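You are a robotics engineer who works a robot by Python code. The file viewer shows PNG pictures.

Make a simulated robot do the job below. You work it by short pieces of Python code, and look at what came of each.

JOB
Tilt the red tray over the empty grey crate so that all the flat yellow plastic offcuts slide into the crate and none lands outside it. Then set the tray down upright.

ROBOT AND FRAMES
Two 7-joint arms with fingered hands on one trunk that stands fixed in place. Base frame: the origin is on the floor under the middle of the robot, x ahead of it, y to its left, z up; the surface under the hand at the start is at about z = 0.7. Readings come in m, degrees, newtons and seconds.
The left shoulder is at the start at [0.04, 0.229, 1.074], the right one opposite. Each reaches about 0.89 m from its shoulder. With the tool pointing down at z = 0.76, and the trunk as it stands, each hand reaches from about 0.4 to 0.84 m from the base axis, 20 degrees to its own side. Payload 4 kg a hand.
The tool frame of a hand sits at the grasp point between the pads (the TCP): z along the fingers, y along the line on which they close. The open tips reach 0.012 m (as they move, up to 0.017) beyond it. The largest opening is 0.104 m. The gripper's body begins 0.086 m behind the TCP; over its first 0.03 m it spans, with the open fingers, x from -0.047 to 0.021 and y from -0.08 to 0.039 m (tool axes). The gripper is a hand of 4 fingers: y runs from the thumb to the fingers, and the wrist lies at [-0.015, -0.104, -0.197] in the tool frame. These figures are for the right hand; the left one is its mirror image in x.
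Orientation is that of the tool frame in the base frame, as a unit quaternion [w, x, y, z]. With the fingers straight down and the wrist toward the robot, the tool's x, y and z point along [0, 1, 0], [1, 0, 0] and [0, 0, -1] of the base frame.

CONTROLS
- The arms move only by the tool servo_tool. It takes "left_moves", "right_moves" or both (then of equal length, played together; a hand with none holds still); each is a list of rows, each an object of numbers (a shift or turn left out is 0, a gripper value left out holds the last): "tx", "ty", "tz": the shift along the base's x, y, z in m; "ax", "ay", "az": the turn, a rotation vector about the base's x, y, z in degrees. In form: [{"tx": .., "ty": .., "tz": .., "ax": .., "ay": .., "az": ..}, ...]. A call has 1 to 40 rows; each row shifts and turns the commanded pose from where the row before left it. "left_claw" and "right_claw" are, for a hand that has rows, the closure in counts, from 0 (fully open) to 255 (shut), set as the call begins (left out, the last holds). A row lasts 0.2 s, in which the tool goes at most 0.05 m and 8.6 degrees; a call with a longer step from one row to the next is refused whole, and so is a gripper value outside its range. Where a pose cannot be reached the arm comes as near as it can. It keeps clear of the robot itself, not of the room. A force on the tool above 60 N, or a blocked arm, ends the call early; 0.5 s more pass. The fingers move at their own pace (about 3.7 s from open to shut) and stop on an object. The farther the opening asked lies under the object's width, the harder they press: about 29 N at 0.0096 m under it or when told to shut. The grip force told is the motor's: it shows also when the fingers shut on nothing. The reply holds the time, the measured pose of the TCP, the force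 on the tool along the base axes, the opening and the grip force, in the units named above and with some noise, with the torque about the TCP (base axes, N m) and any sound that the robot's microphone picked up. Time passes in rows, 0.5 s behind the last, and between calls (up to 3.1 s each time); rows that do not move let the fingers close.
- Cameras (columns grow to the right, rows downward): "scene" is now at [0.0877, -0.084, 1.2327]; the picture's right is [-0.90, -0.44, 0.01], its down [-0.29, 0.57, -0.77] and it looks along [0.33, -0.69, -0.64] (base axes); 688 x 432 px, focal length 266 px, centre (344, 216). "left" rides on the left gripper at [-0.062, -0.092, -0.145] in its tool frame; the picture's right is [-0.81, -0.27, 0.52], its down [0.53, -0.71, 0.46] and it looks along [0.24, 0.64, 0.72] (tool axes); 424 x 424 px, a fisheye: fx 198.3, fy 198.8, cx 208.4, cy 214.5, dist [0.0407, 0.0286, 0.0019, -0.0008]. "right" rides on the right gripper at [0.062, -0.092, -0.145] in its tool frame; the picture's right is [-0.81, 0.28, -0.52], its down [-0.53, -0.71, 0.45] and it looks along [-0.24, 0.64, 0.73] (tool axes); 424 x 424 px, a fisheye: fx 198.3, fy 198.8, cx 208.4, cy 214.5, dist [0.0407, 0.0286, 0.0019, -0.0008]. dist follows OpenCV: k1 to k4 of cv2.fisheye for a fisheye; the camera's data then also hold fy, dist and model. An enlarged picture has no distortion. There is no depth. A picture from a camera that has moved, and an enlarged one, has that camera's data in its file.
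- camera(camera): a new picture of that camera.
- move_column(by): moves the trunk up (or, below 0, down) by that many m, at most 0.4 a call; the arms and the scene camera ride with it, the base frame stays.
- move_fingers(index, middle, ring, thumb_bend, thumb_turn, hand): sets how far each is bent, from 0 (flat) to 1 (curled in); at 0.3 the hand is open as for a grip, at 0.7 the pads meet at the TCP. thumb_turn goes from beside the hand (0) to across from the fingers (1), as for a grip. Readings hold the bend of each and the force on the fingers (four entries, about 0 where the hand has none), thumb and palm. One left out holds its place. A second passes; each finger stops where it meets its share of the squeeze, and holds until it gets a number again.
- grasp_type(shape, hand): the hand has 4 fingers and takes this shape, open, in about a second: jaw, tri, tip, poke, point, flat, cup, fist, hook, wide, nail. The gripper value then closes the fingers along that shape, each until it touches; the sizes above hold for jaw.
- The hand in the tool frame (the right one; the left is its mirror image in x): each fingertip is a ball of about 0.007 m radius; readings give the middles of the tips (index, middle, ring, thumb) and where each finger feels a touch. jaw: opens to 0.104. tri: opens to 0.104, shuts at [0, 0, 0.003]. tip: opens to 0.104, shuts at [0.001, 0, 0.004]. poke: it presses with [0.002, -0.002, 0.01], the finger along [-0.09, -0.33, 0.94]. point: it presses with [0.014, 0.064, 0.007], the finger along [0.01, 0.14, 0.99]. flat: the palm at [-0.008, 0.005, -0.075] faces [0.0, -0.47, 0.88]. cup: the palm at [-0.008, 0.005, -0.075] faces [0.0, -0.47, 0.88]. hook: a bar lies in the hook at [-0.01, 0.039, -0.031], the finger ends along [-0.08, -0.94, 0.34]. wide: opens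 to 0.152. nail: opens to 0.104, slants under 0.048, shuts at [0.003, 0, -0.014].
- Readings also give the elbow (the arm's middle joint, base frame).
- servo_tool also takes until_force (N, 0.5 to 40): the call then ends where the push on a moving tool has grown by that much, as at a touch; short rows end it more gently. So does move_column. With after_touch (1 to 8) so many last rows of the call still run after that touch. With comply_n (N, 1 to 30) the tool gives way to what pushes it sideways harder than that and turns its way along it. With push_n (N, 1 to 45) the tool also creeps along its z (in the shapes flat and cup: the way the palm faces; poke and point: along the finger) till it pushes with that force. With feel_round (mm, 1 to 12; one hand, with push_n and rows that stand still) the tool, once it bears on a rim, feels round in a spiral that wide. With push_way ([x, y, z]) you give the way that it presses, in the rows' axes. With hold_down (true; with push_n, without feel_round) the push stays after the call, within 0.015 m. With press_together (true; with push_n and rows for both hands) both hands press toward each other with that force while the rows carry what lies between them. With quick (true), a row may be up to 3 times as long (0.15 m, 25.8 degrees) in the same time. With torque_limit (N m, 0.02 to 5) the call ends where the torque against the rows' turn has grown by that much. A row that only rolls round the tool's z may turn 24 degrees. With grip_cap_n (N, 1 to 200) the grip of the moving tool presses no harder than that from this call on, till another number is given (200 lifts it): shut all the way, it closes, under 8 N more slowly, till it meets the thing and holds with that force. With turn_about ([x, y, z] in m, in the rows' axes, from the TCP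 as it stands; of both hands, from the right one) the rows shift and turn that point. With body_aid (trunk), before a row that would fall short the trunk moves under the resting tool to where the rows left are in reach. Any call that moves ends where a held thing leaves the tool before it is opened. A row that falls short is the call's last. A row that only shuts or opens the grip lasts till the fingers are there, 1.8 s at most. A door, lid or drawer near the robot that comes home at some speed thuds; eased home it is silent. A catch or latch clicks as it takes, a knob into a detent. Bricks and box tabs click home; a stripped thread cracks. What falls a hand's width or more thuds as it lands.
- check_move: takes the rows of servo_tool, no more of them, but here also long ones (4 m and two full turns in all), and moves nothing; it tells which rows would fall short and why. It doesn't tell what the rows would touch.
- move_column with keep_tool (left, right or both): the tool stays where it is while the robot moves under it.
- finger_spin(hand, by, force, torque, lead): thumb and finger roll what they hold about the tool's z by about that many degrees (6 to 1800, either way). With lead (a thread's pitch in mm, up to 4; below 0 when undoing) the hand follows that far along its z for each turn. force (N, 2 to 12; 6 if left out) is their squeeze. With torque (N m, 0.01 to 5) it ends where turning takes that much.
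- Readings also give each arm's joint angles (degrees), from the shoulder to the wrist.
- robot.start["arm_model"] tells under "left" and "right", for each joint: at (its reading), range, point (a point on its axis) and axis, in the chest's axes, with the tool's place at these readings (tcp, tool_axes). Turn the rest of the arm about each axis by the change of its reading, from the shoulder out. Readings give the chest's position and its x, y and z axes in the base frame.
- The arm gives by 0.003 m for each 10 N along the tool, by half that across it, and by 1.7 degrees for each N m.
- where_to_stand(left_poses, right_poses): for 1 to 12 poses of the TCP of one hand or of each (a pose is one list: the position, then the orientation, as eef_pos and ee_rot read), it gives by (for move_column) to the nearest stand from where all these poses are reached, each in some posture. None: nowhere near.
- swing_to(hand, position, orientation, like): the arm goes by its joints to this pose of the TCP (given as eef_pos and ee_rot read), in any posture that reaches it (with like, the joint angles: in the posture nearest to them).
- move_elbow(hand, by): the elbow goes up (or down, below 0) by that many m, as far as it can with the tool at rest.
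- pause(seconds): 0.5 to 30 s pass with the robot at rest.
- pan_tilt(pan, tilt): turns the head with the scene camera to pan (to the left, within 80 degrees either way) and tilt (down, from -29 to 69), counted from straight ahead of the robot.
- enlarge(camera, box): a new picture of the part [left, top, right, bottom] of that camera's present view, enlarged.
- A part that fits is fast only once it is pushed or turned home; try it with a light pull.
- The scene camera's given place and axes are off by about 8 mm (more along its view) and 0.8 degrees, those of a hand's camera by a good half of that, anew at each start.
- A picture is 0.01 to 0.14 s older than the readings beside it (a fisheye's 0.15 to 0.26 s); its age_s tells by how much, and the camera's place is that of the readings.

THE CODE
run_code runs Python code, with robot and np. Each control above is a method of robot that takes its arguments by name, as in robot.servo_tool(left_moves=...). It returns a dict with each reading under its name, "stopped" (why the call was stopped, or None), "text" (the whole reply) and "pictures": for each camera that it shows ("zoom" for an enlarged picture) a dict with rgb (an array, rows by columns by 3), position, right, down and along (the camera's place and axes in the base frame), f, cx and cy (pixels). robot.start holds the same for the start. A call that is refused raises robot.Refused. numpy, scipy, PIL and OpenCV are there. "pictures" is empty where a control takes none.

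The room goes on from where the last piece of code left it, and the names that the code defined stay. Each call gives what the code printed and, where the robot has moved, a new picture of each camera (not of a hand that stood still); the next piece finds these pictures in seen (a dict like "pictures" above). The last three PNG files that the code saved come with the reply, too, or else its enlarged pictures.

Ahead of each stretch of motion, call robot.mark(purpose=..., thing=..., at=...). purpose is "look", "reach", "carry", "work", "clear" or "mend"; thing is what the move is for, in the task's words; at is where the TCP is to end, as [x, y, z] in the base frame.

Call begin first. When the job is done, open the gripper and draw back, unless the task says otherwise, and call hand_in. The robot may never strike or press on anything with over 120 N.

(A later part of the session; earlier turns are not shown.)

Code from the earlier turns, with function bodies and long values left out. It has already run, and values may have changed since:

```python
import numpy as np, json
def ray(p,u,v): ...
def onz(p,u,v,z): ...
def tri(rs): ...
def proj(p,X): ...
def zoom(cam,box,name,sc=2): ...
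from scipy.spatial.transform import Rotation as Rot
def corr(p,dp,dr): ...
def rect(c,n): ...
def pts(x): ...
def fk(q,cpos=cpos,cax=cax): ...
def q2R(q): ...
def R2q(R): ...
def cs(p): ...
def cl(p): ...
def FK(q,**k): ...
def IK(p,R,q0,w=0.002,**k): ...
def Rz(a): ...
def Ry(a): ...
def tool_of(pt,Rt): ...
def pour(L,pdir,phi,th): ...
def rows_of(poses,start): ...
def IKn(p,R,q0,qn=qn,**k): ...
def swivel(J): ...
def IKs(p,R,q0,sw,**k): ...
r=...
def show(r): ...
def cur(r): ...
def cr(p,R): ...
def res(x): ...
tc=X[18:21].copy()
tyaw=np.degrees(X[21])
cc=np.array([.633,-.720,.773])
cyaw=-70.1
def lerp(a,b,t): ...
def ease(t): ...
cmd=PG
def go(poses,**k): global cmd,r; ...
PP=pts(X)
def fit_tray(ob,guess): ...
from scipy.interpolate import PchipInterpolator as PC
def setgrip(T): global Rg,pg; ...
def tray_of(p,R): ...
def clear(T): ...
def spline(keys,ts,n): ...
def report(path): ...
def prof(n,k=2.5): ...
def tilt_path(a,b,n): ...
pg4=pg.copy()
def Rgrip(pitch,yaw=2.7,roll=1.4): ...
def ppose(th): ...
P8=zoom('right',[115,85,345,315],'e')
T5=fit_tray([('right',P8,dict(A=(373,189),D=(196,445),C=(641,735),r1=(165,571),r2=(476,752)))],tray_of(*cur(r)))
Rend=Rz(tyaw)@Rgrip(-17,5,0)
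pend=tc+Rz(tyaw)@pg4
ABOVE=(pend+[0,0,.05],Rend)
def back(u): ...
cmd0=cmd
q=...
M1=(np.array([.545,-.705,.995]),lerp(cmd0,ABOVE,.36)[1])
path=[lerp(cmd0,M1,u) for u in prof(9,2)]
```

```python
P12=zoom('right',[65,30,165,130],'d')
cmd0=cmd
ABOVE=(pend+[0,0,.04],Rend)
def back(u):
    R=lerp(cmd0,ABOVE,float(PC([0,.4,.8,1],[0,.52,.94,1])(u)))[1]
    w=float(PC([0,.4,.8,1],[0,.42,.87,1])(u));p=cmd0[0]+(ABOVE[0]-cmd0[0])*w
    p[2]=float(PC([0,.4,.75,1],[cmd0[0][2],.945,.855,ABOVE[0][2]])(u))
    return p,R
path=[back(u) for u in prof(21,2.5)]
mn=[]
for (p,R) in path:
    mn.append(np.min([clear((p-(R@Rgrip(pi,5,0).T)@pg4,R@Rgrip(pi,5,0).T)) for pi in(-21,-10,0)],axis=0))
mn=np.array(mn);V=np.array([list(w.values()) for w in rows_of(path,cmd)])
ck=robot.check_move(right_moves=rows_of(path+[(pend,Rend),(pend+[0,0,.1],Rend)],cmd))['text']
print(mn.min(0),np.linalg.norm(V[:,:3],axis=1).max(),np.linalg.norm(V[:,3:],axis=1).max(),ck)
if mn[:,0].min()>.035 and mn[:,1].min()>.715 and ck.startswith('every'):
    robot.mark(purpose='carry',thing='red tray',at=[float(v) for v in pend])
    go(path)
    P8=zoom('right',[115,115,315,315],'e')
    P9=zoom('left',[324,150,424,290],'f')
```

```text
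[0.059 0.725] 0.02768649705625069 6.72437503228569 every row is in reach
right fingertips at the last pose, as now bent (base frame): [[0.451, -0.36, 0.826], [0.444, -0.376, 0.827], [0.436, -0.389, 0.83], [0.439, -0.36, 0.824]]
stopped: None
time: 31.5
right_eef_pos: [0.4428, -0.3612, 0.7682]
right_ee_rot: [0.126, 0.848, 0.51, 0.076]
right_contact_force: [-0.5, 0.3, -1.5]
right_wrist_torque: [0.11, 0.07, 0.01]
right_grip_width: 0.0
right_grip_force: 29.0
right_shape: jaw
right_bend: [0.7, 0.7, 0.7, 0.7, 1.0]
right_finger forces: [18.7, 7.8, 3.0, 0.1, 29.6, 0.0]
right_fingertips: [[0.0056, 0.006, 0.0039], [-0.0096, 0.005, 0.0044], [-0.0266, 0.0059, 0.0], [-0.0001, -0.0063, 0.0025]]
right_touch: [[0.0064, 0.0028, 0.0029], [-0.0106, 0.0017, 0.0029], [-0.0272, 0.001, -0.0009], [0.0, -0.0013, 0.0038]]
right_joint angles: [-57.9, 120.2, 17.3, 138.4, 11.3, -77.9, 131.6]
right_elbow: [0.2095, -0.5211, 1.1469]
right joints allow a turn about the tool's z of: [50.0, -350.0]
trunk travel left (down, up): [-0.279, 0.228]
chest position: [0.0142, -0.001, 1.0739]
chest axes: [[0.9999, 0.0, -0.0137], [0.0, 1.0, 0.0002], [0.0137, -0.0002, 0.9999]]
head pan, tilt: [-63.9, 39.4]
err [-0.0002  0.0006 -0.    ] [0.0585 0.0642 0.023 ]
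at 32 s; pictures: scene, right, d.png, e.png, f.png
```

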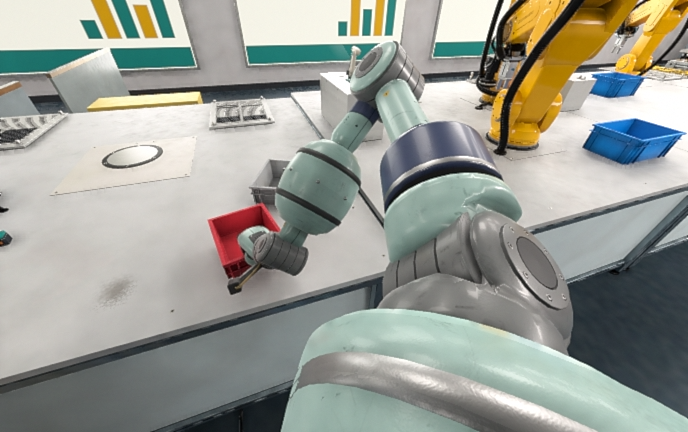

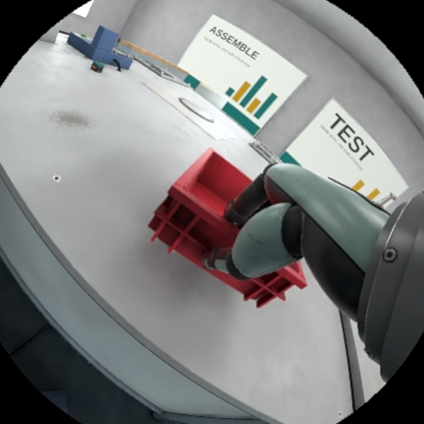

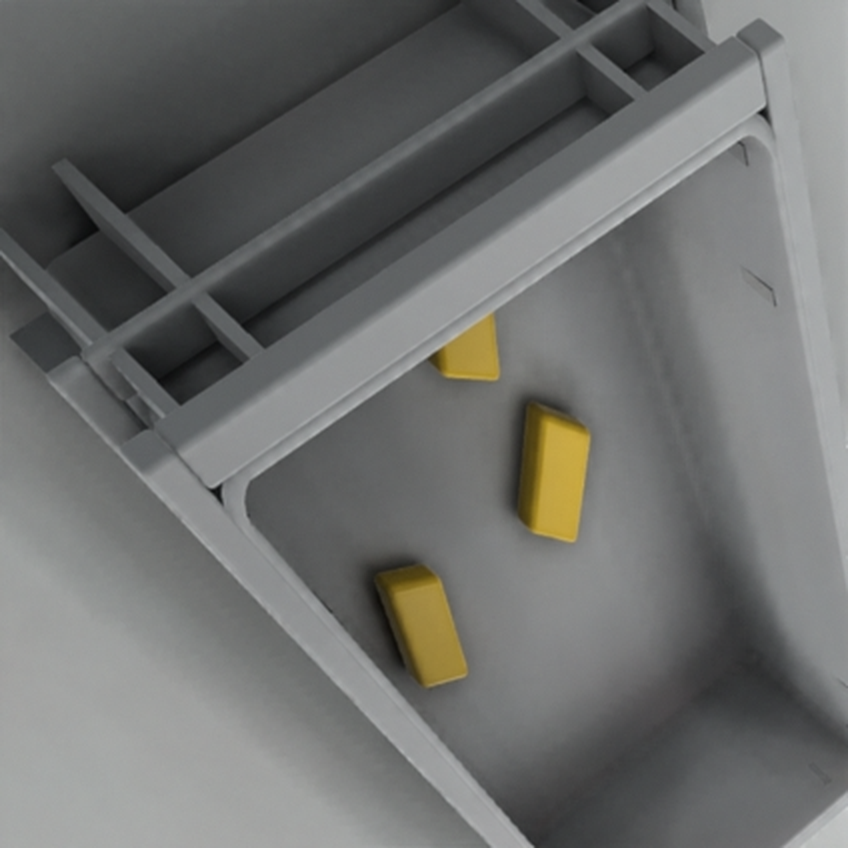

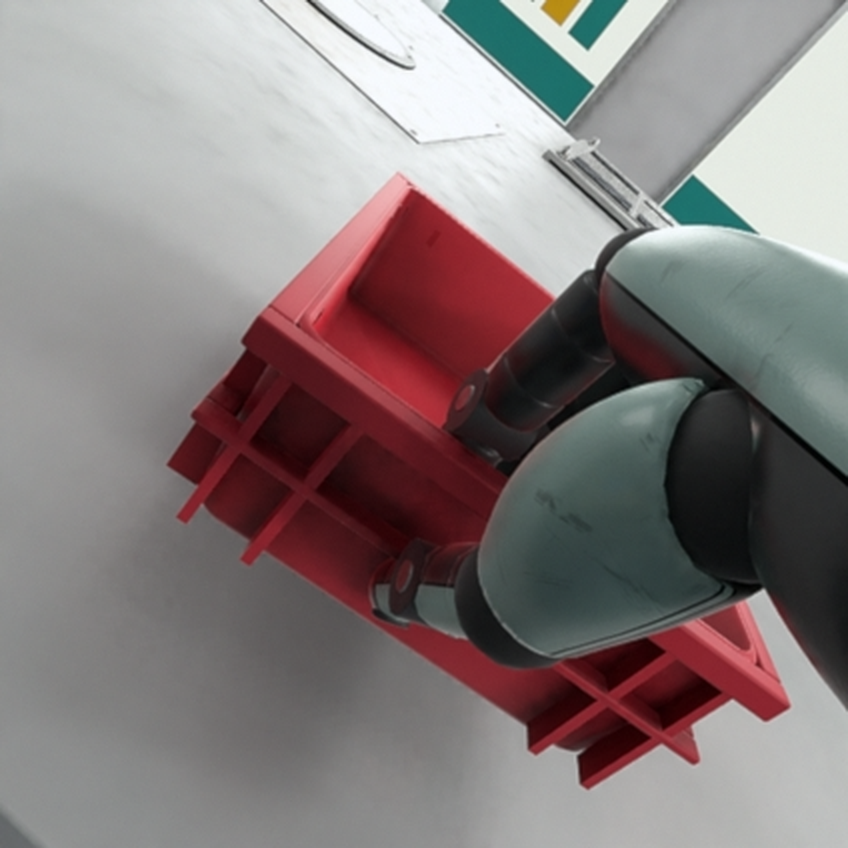

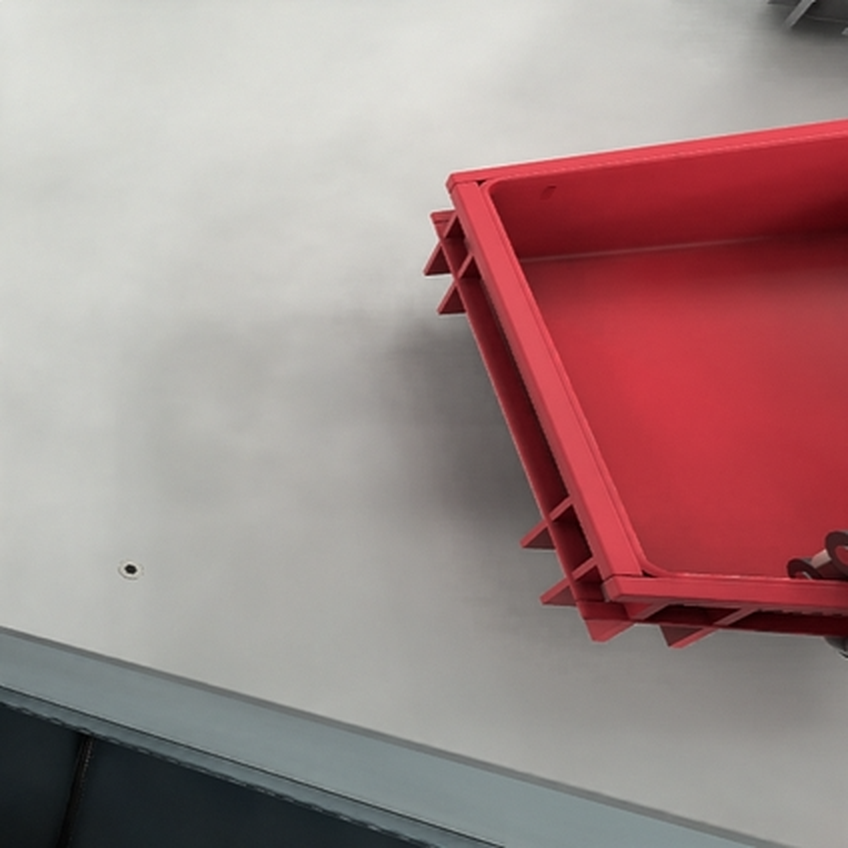

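```python
T6=fit_tray([('right',P8,dict(A=(398,172),D=(255,318),C=(790,704),r1=(181,518),r2=(585,787))),('left',P9,dict(A=(451,175),D=(614,590),r1=(598,640)))],(tc+[0,0,.04],Rz(tyaw)))
setgrip(T6)
DN=tool_of(np.array([tc[0],tc[1],.757]),Rz(tyaw));print(DN[0],np.degrees(Rot.from_matrix(DN[1]@cmd[1].T).as_rotvec()))
near=(DN[0]+[0,0,.008],DN[1])
path=[lerp(cmd,near,u) for u in np.linspace(0,1,7)[1:]]+[(DN[0]+[0,0,z],DN[1]) for z in(.005,.0025,0,-.002,-.004)]
ck=robot.check_move(right_moves=rows_of(path,cmd))['text'];print(ck)
if ck.startswith('every') and abs(DN[0][2]-.7265)<.004 and np.degrees(Rot.from_matrix(DN[1]@cmd[1].T).magnitude())<8:
    robot.mark(purpose='carry',thing='red tray',at=[float(v) for v in DN[0]])
    go(path,until_force=3)
    P9=zoom('left',[344,170,424,290],'f')
    P8=zoom('right',[115,115,315,315],'e')
```

```text
tray [ 0.5176 -0.4169  0.7918] yaw,pitch,roll [-32.9049   4.4367   0.4971] res 5.3577209031954
tcp in tray [-0.0909  0.0059 -0.0308] rel [  5.2759 -21.2907  -0.9193]
[ 0.4423 -0.3639  0.7262] [-2.7716 -3.3885 -0.0258]
every row is in reach
right fingertips at the last pose, as now bent (base frame): [[0.452, -0.362, 0.721], [0.444, -0.376, 0.721], [0.435, -0.39, 0.725], [0.439, -0.362, 0.717]]
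stopped: stopped in row 11 (right hand): the force on the tool changed by as much as was asked; the commanded pose now lies on the row's line, as far along as the tool got
time: 34.4
right_eef_pos: [0.4429, -0.3641, 0.7266]
right_ee_rot: [0.16, 0.842, 0.508, 0.086]
right_contact_force: [0.5, -0.3, -1.0]
right_wrist_torque: [0.07, 0.09, 0.01]
right_grip_width: 0.0
right_grip_force: 29.3
right_shape: jaw
right_bend: [0.7, 0.7, 0.7, 0.7, 1.0]
right_finger forces: [19.3, 7.7, 2.2, 0.1, 29.5, 0.1]
right_fingertips: [[0.0056, 0.006, 0.0039], [-0.0128, 0.0061, 0.0045], [-0.0277, 0.0046, 0.0011], [-0.0001, -0.0063, 0.0025]]
right_touch: [[0.006, 0.0032, 0.0035], [-0.012, 0.0011, 0.0018], [-0.0268, 0.0005, -0.0005], [-0.0006, -0.0001, 0.0042]]
right_joint angles: [-65.4, 140.4, 7.0, 134.2, 6.4, -82.8, 156.5]
right_elbow: [0.2961, -0.4457, 1.1589]
right joints allow a turn about the tool's z of: [0.0, -110.0]
trunk travel left (down, up): [-0.279, 0.228]
chest position: [0.0141, -0.0009, 1.0735]
chest axes: [[0.9999, 0.0, -0.0136], [0.0, 1.0, 0.0001], [0.0136, -0.0001, 0.9999]]
head pan, tilt: [-63.9, 39.4]
stopped in row 11 (right hand): the force on the tool changed by as much as was asked; the commanded pose now lies on the row's line, as far along as the tool got
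err [0. 0. 0.] [0. 0. 0.]
at 34 s; pictures: scene, right, f.png, e.png
```

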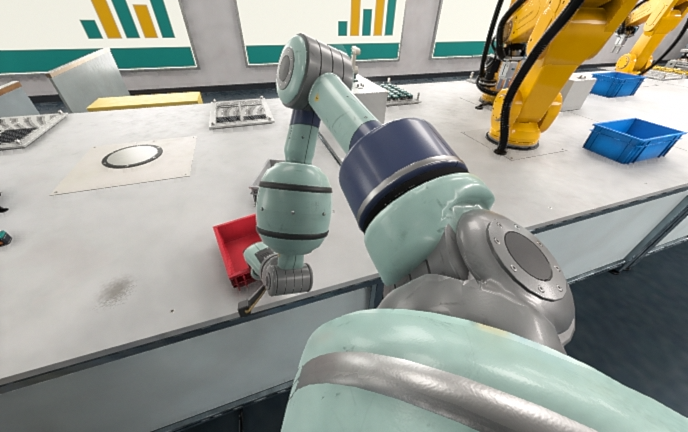

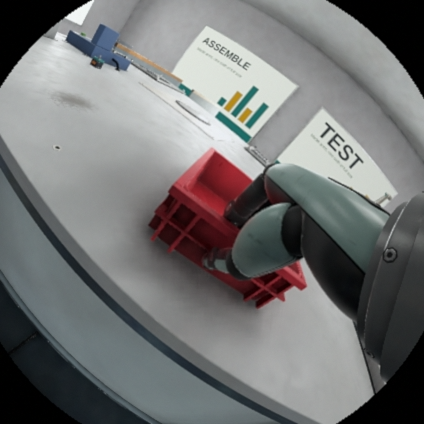

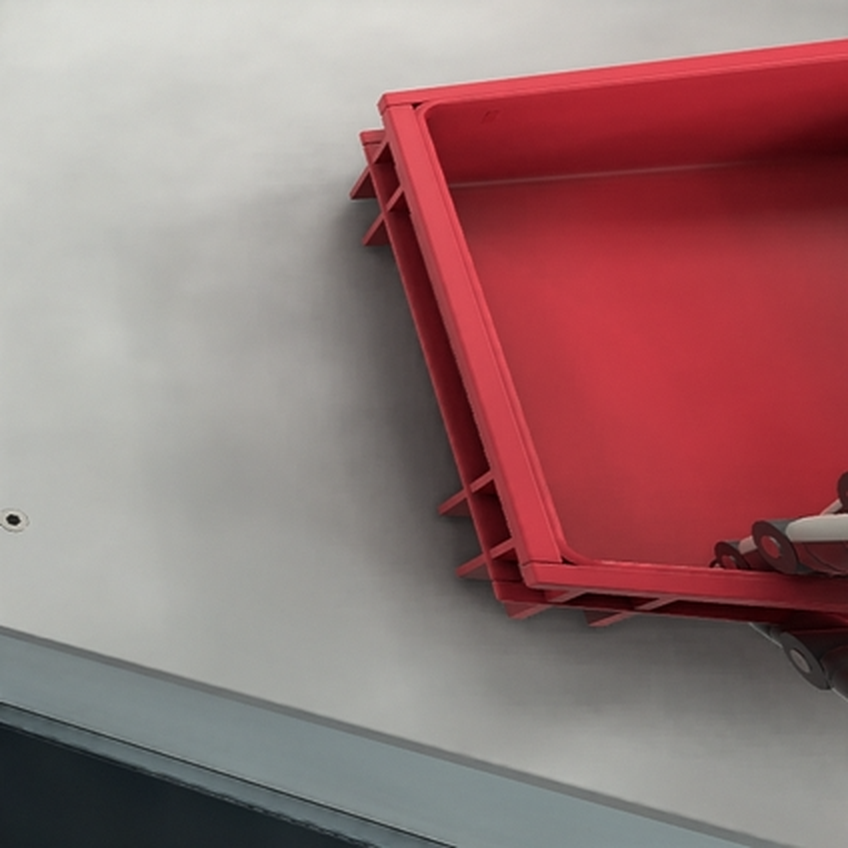

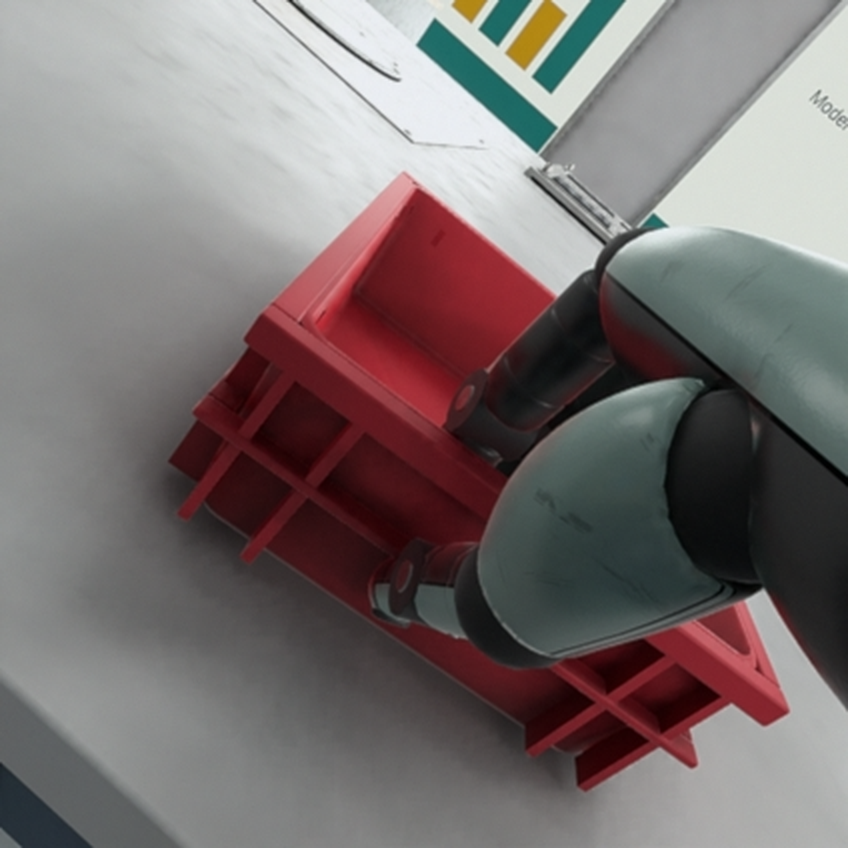

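```python
c0=cmd;uu=Rz(tyaw)[:,0]
U1=(c0[0]-.004*uu+[0,0,.065],c0[1])
U2=(np.array([.42,-.46,.93]),Rz(-25)@Rgrip(-10,0,0))
path=spline([c0,(c0[0]-.003*uu+[0,0,.03],c0[1]),U1,U2],[0,2,4,11],13)
ck=robot.check_move(right_moves=rows_of(path,cmd))['text'];print(ck)
if ck.startswith('every'):
    robot.mark(purpose='clear',thing='red tray',at=[float(v) for v in U2[0]])
    go([c0],right_claw=158)
    if r['right_grip_width']>.03 and not r['stopped']:
        go(path,right_claw=0)
        P10=zoom('scene',[185,145,345,300],'g')
        P9=zoom('left',[344,170,424,290],'f')
```

```text
every row is in reach
right fingertips at the last pose, as now bent (base frame): [[0.429, -0.457, 0.927], [0.42, -0.474, 0.927], [0.413, -0.487, 0.93], [0.415, -0.458, 0.926]]
stopped: None
time: 36.2
right_eef_pos: [0.443, -0.3641, 0.727]
right_ee_rot: [0.162, 0.842, 0.507, 0.086]
right_contact_force: [-0.7, 0.8, -0.3]
right_mean force: [-0.19, 0.0, -0.35]
right_wrist_torque: [-0.02, -0.02, 0.02]
right_grip_width: 0.0399
right_grip_force: 0.1
right_shape: jaw
right_bend: [0.55, 0.55, 0.55, 0.54, 1.0]
right_finger forces: [0.1, 0.0, 0.1, 0.1, 0.0, 0.0]
right_fingertips: [[0.0053, 0.0272, 0.0043], [-0.0118, 0.0267, 0.0042], [-0.0285, 0.0282, 0.0003], [-0.0002, -0.0281, 0.0024]]
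right_joint angles: [-65.5, 140.4, 7.0, 134.3, 6.4, -83.0, 156.5]
right_elbow: [0.2961, -0.4457, 1.1589]
right joints allow a turn about the tool's z of: [0.0, -110.0]
trunk travel left (down, up): [-0.279, 0.228]
chest position: [0.0141, -0.0009, 1.0736]
chest axes: [[0.9999, 0.0, -0.0136], [0.0, 1.0, 0.0001], [0.0136, -0.0001, 0.9999]]
head pan, tilt: [-63.9, 39.4]
err [0.0001 0.     0.0004] [-0.1831 -0.1348 -0.1162]
stopped: None
time: 39.9
right_eef_pos: [0.4188, -0.4592, 0.9293]
right_ee_rot: [0.075, 0.841, 0.534, 0.05]
right_contact_force: [-0.6, 0.7, -0.5]
right_wrist_torque: [0.0, -0.01, 0.0]
right_grip_width: 0.0989
right_grip_force: 0.2
right_shape: jaw
right_bend: [0.3, 0.3, 0.3, 0.33, 0.97]
right_finger forces: [0.1, 0.0, 0.1, 0.0, 0.1, 0.0]
right_fingertips: [[0.006, 0.058, 0.0025], [-0.011, 0.0583, 0.0029], [-0.0279, 0.0587, 0.0007], [0.0003, -0.0605, 0.0017]]
right_joint angles: [6.9, 135.4, -28.4, 137.0, 41.3, -34.6, 107.2]
right_elbow: [0.039, -0.4801, 1.3101]
right joints allow a turn about the tool's z of: [120.0, -360.0]
trunk travel left (down, up): [-0.279, 0.228]
chest position: [0.0143, 0.0008, 1.0737]
chest axes: [[0.9999, 0.0, -0.0135], [0.0, 1.0, 0.0], [0.0135, 0.0, 0.9999]]
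head pan, tilt: [-63.9, 39.4]
err [-0.0012  0.0008 -0.0007] [ 0.0643 -0.403  -0.1523]
at 40 s; pictures: scene, right, g.png, f.png
```

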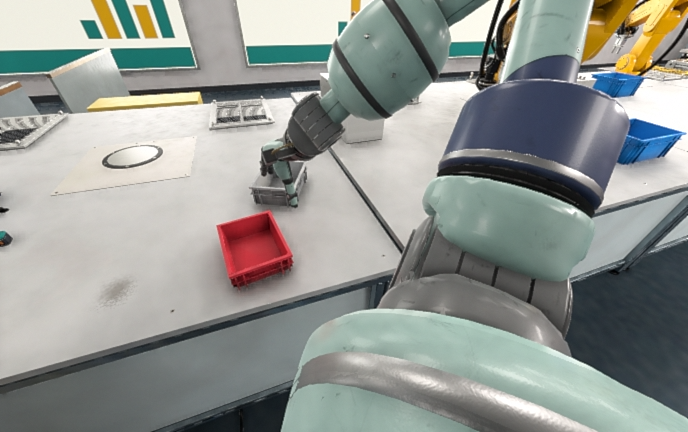

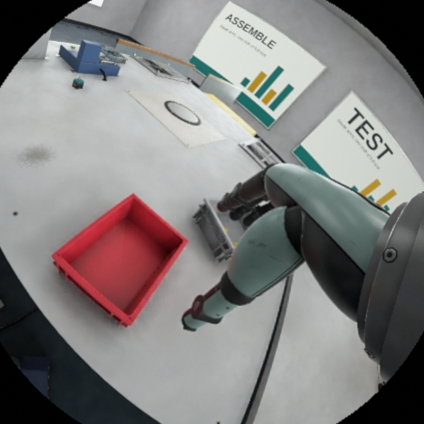

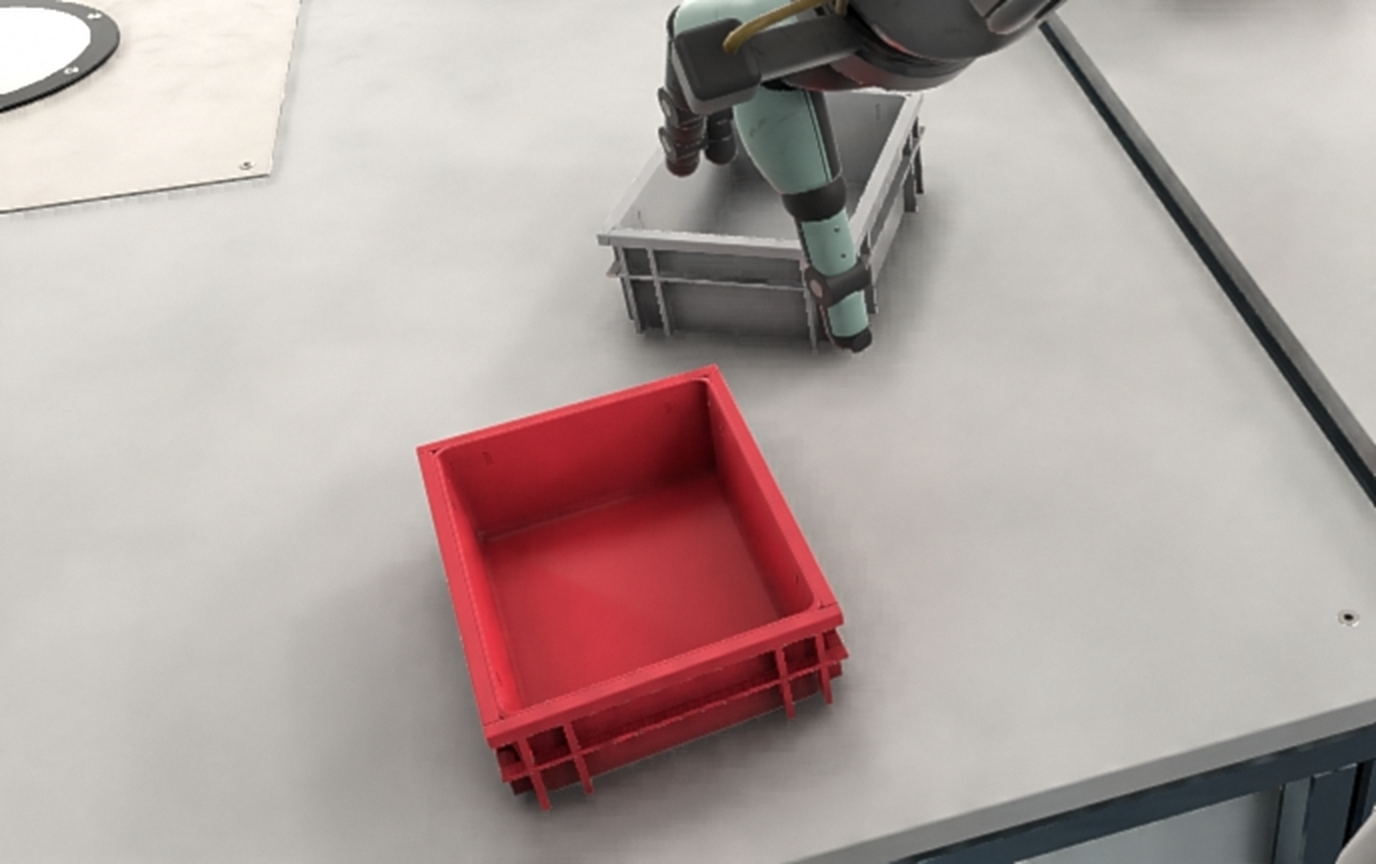

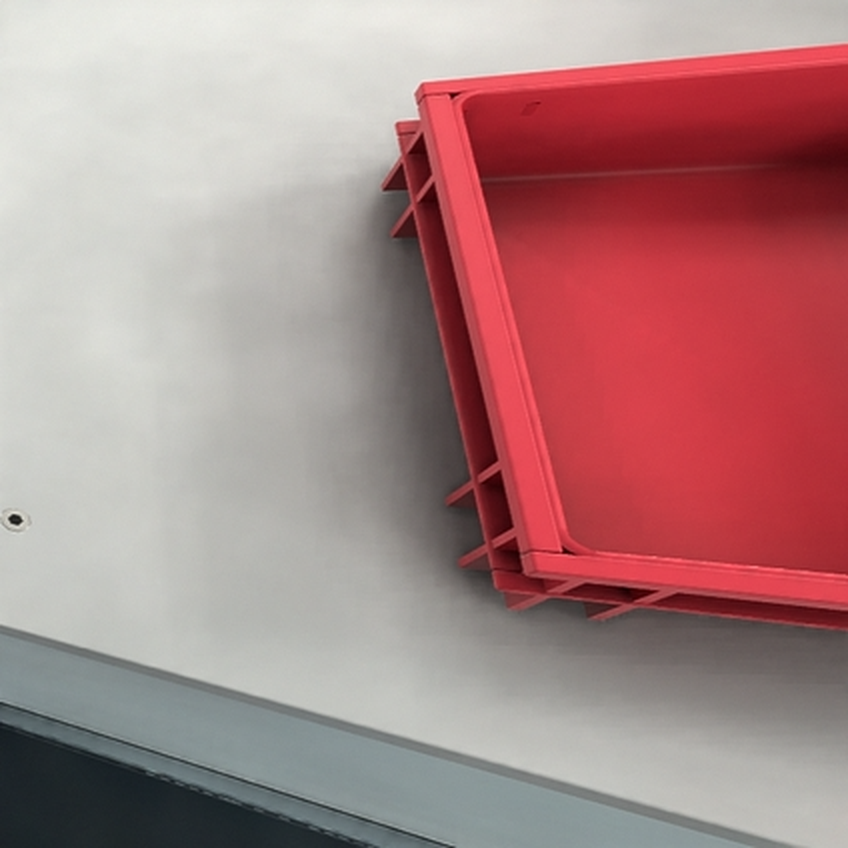

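```python
T7=fit_tray([('scene',P10,dict(A=(417,448),B=(715,365),C=(842,612),D=(487,733),r1=(547,809),r2=(829,703))),('left',P9,dict(A=(420,83),D=(531,568)))],(tc,Rz(tyaw)))
print('tray shift',T7[0]-tc)
print('crate corner shift',onz(cs(P10),598/2,235/2,PP['gA'][2])-PP['gA'],onz(cs(P10),923/2,94/2,PP['gC'][2])-PP['gC'])
```

```text
tray [ 0.5089 -0.4241  0.7603] yaw,pitch,roll [-36.5548   0.2622   0.8711] res 1.4154874957988568
tcp in tray [-0.0523 -0.0793  0.17  ] rel [ 11.5293 -10.4218  -0.6881]
tray shift [-0.0065 -0.0059  0.0016]
crate corner shift [-0.0008  0.0004  0.    ] [-0.0019  0.0034  0.    ]
at 40 s; pictures: none, as the robot has not moved
```

Request:
hand_in()

```text
Handed in.
```

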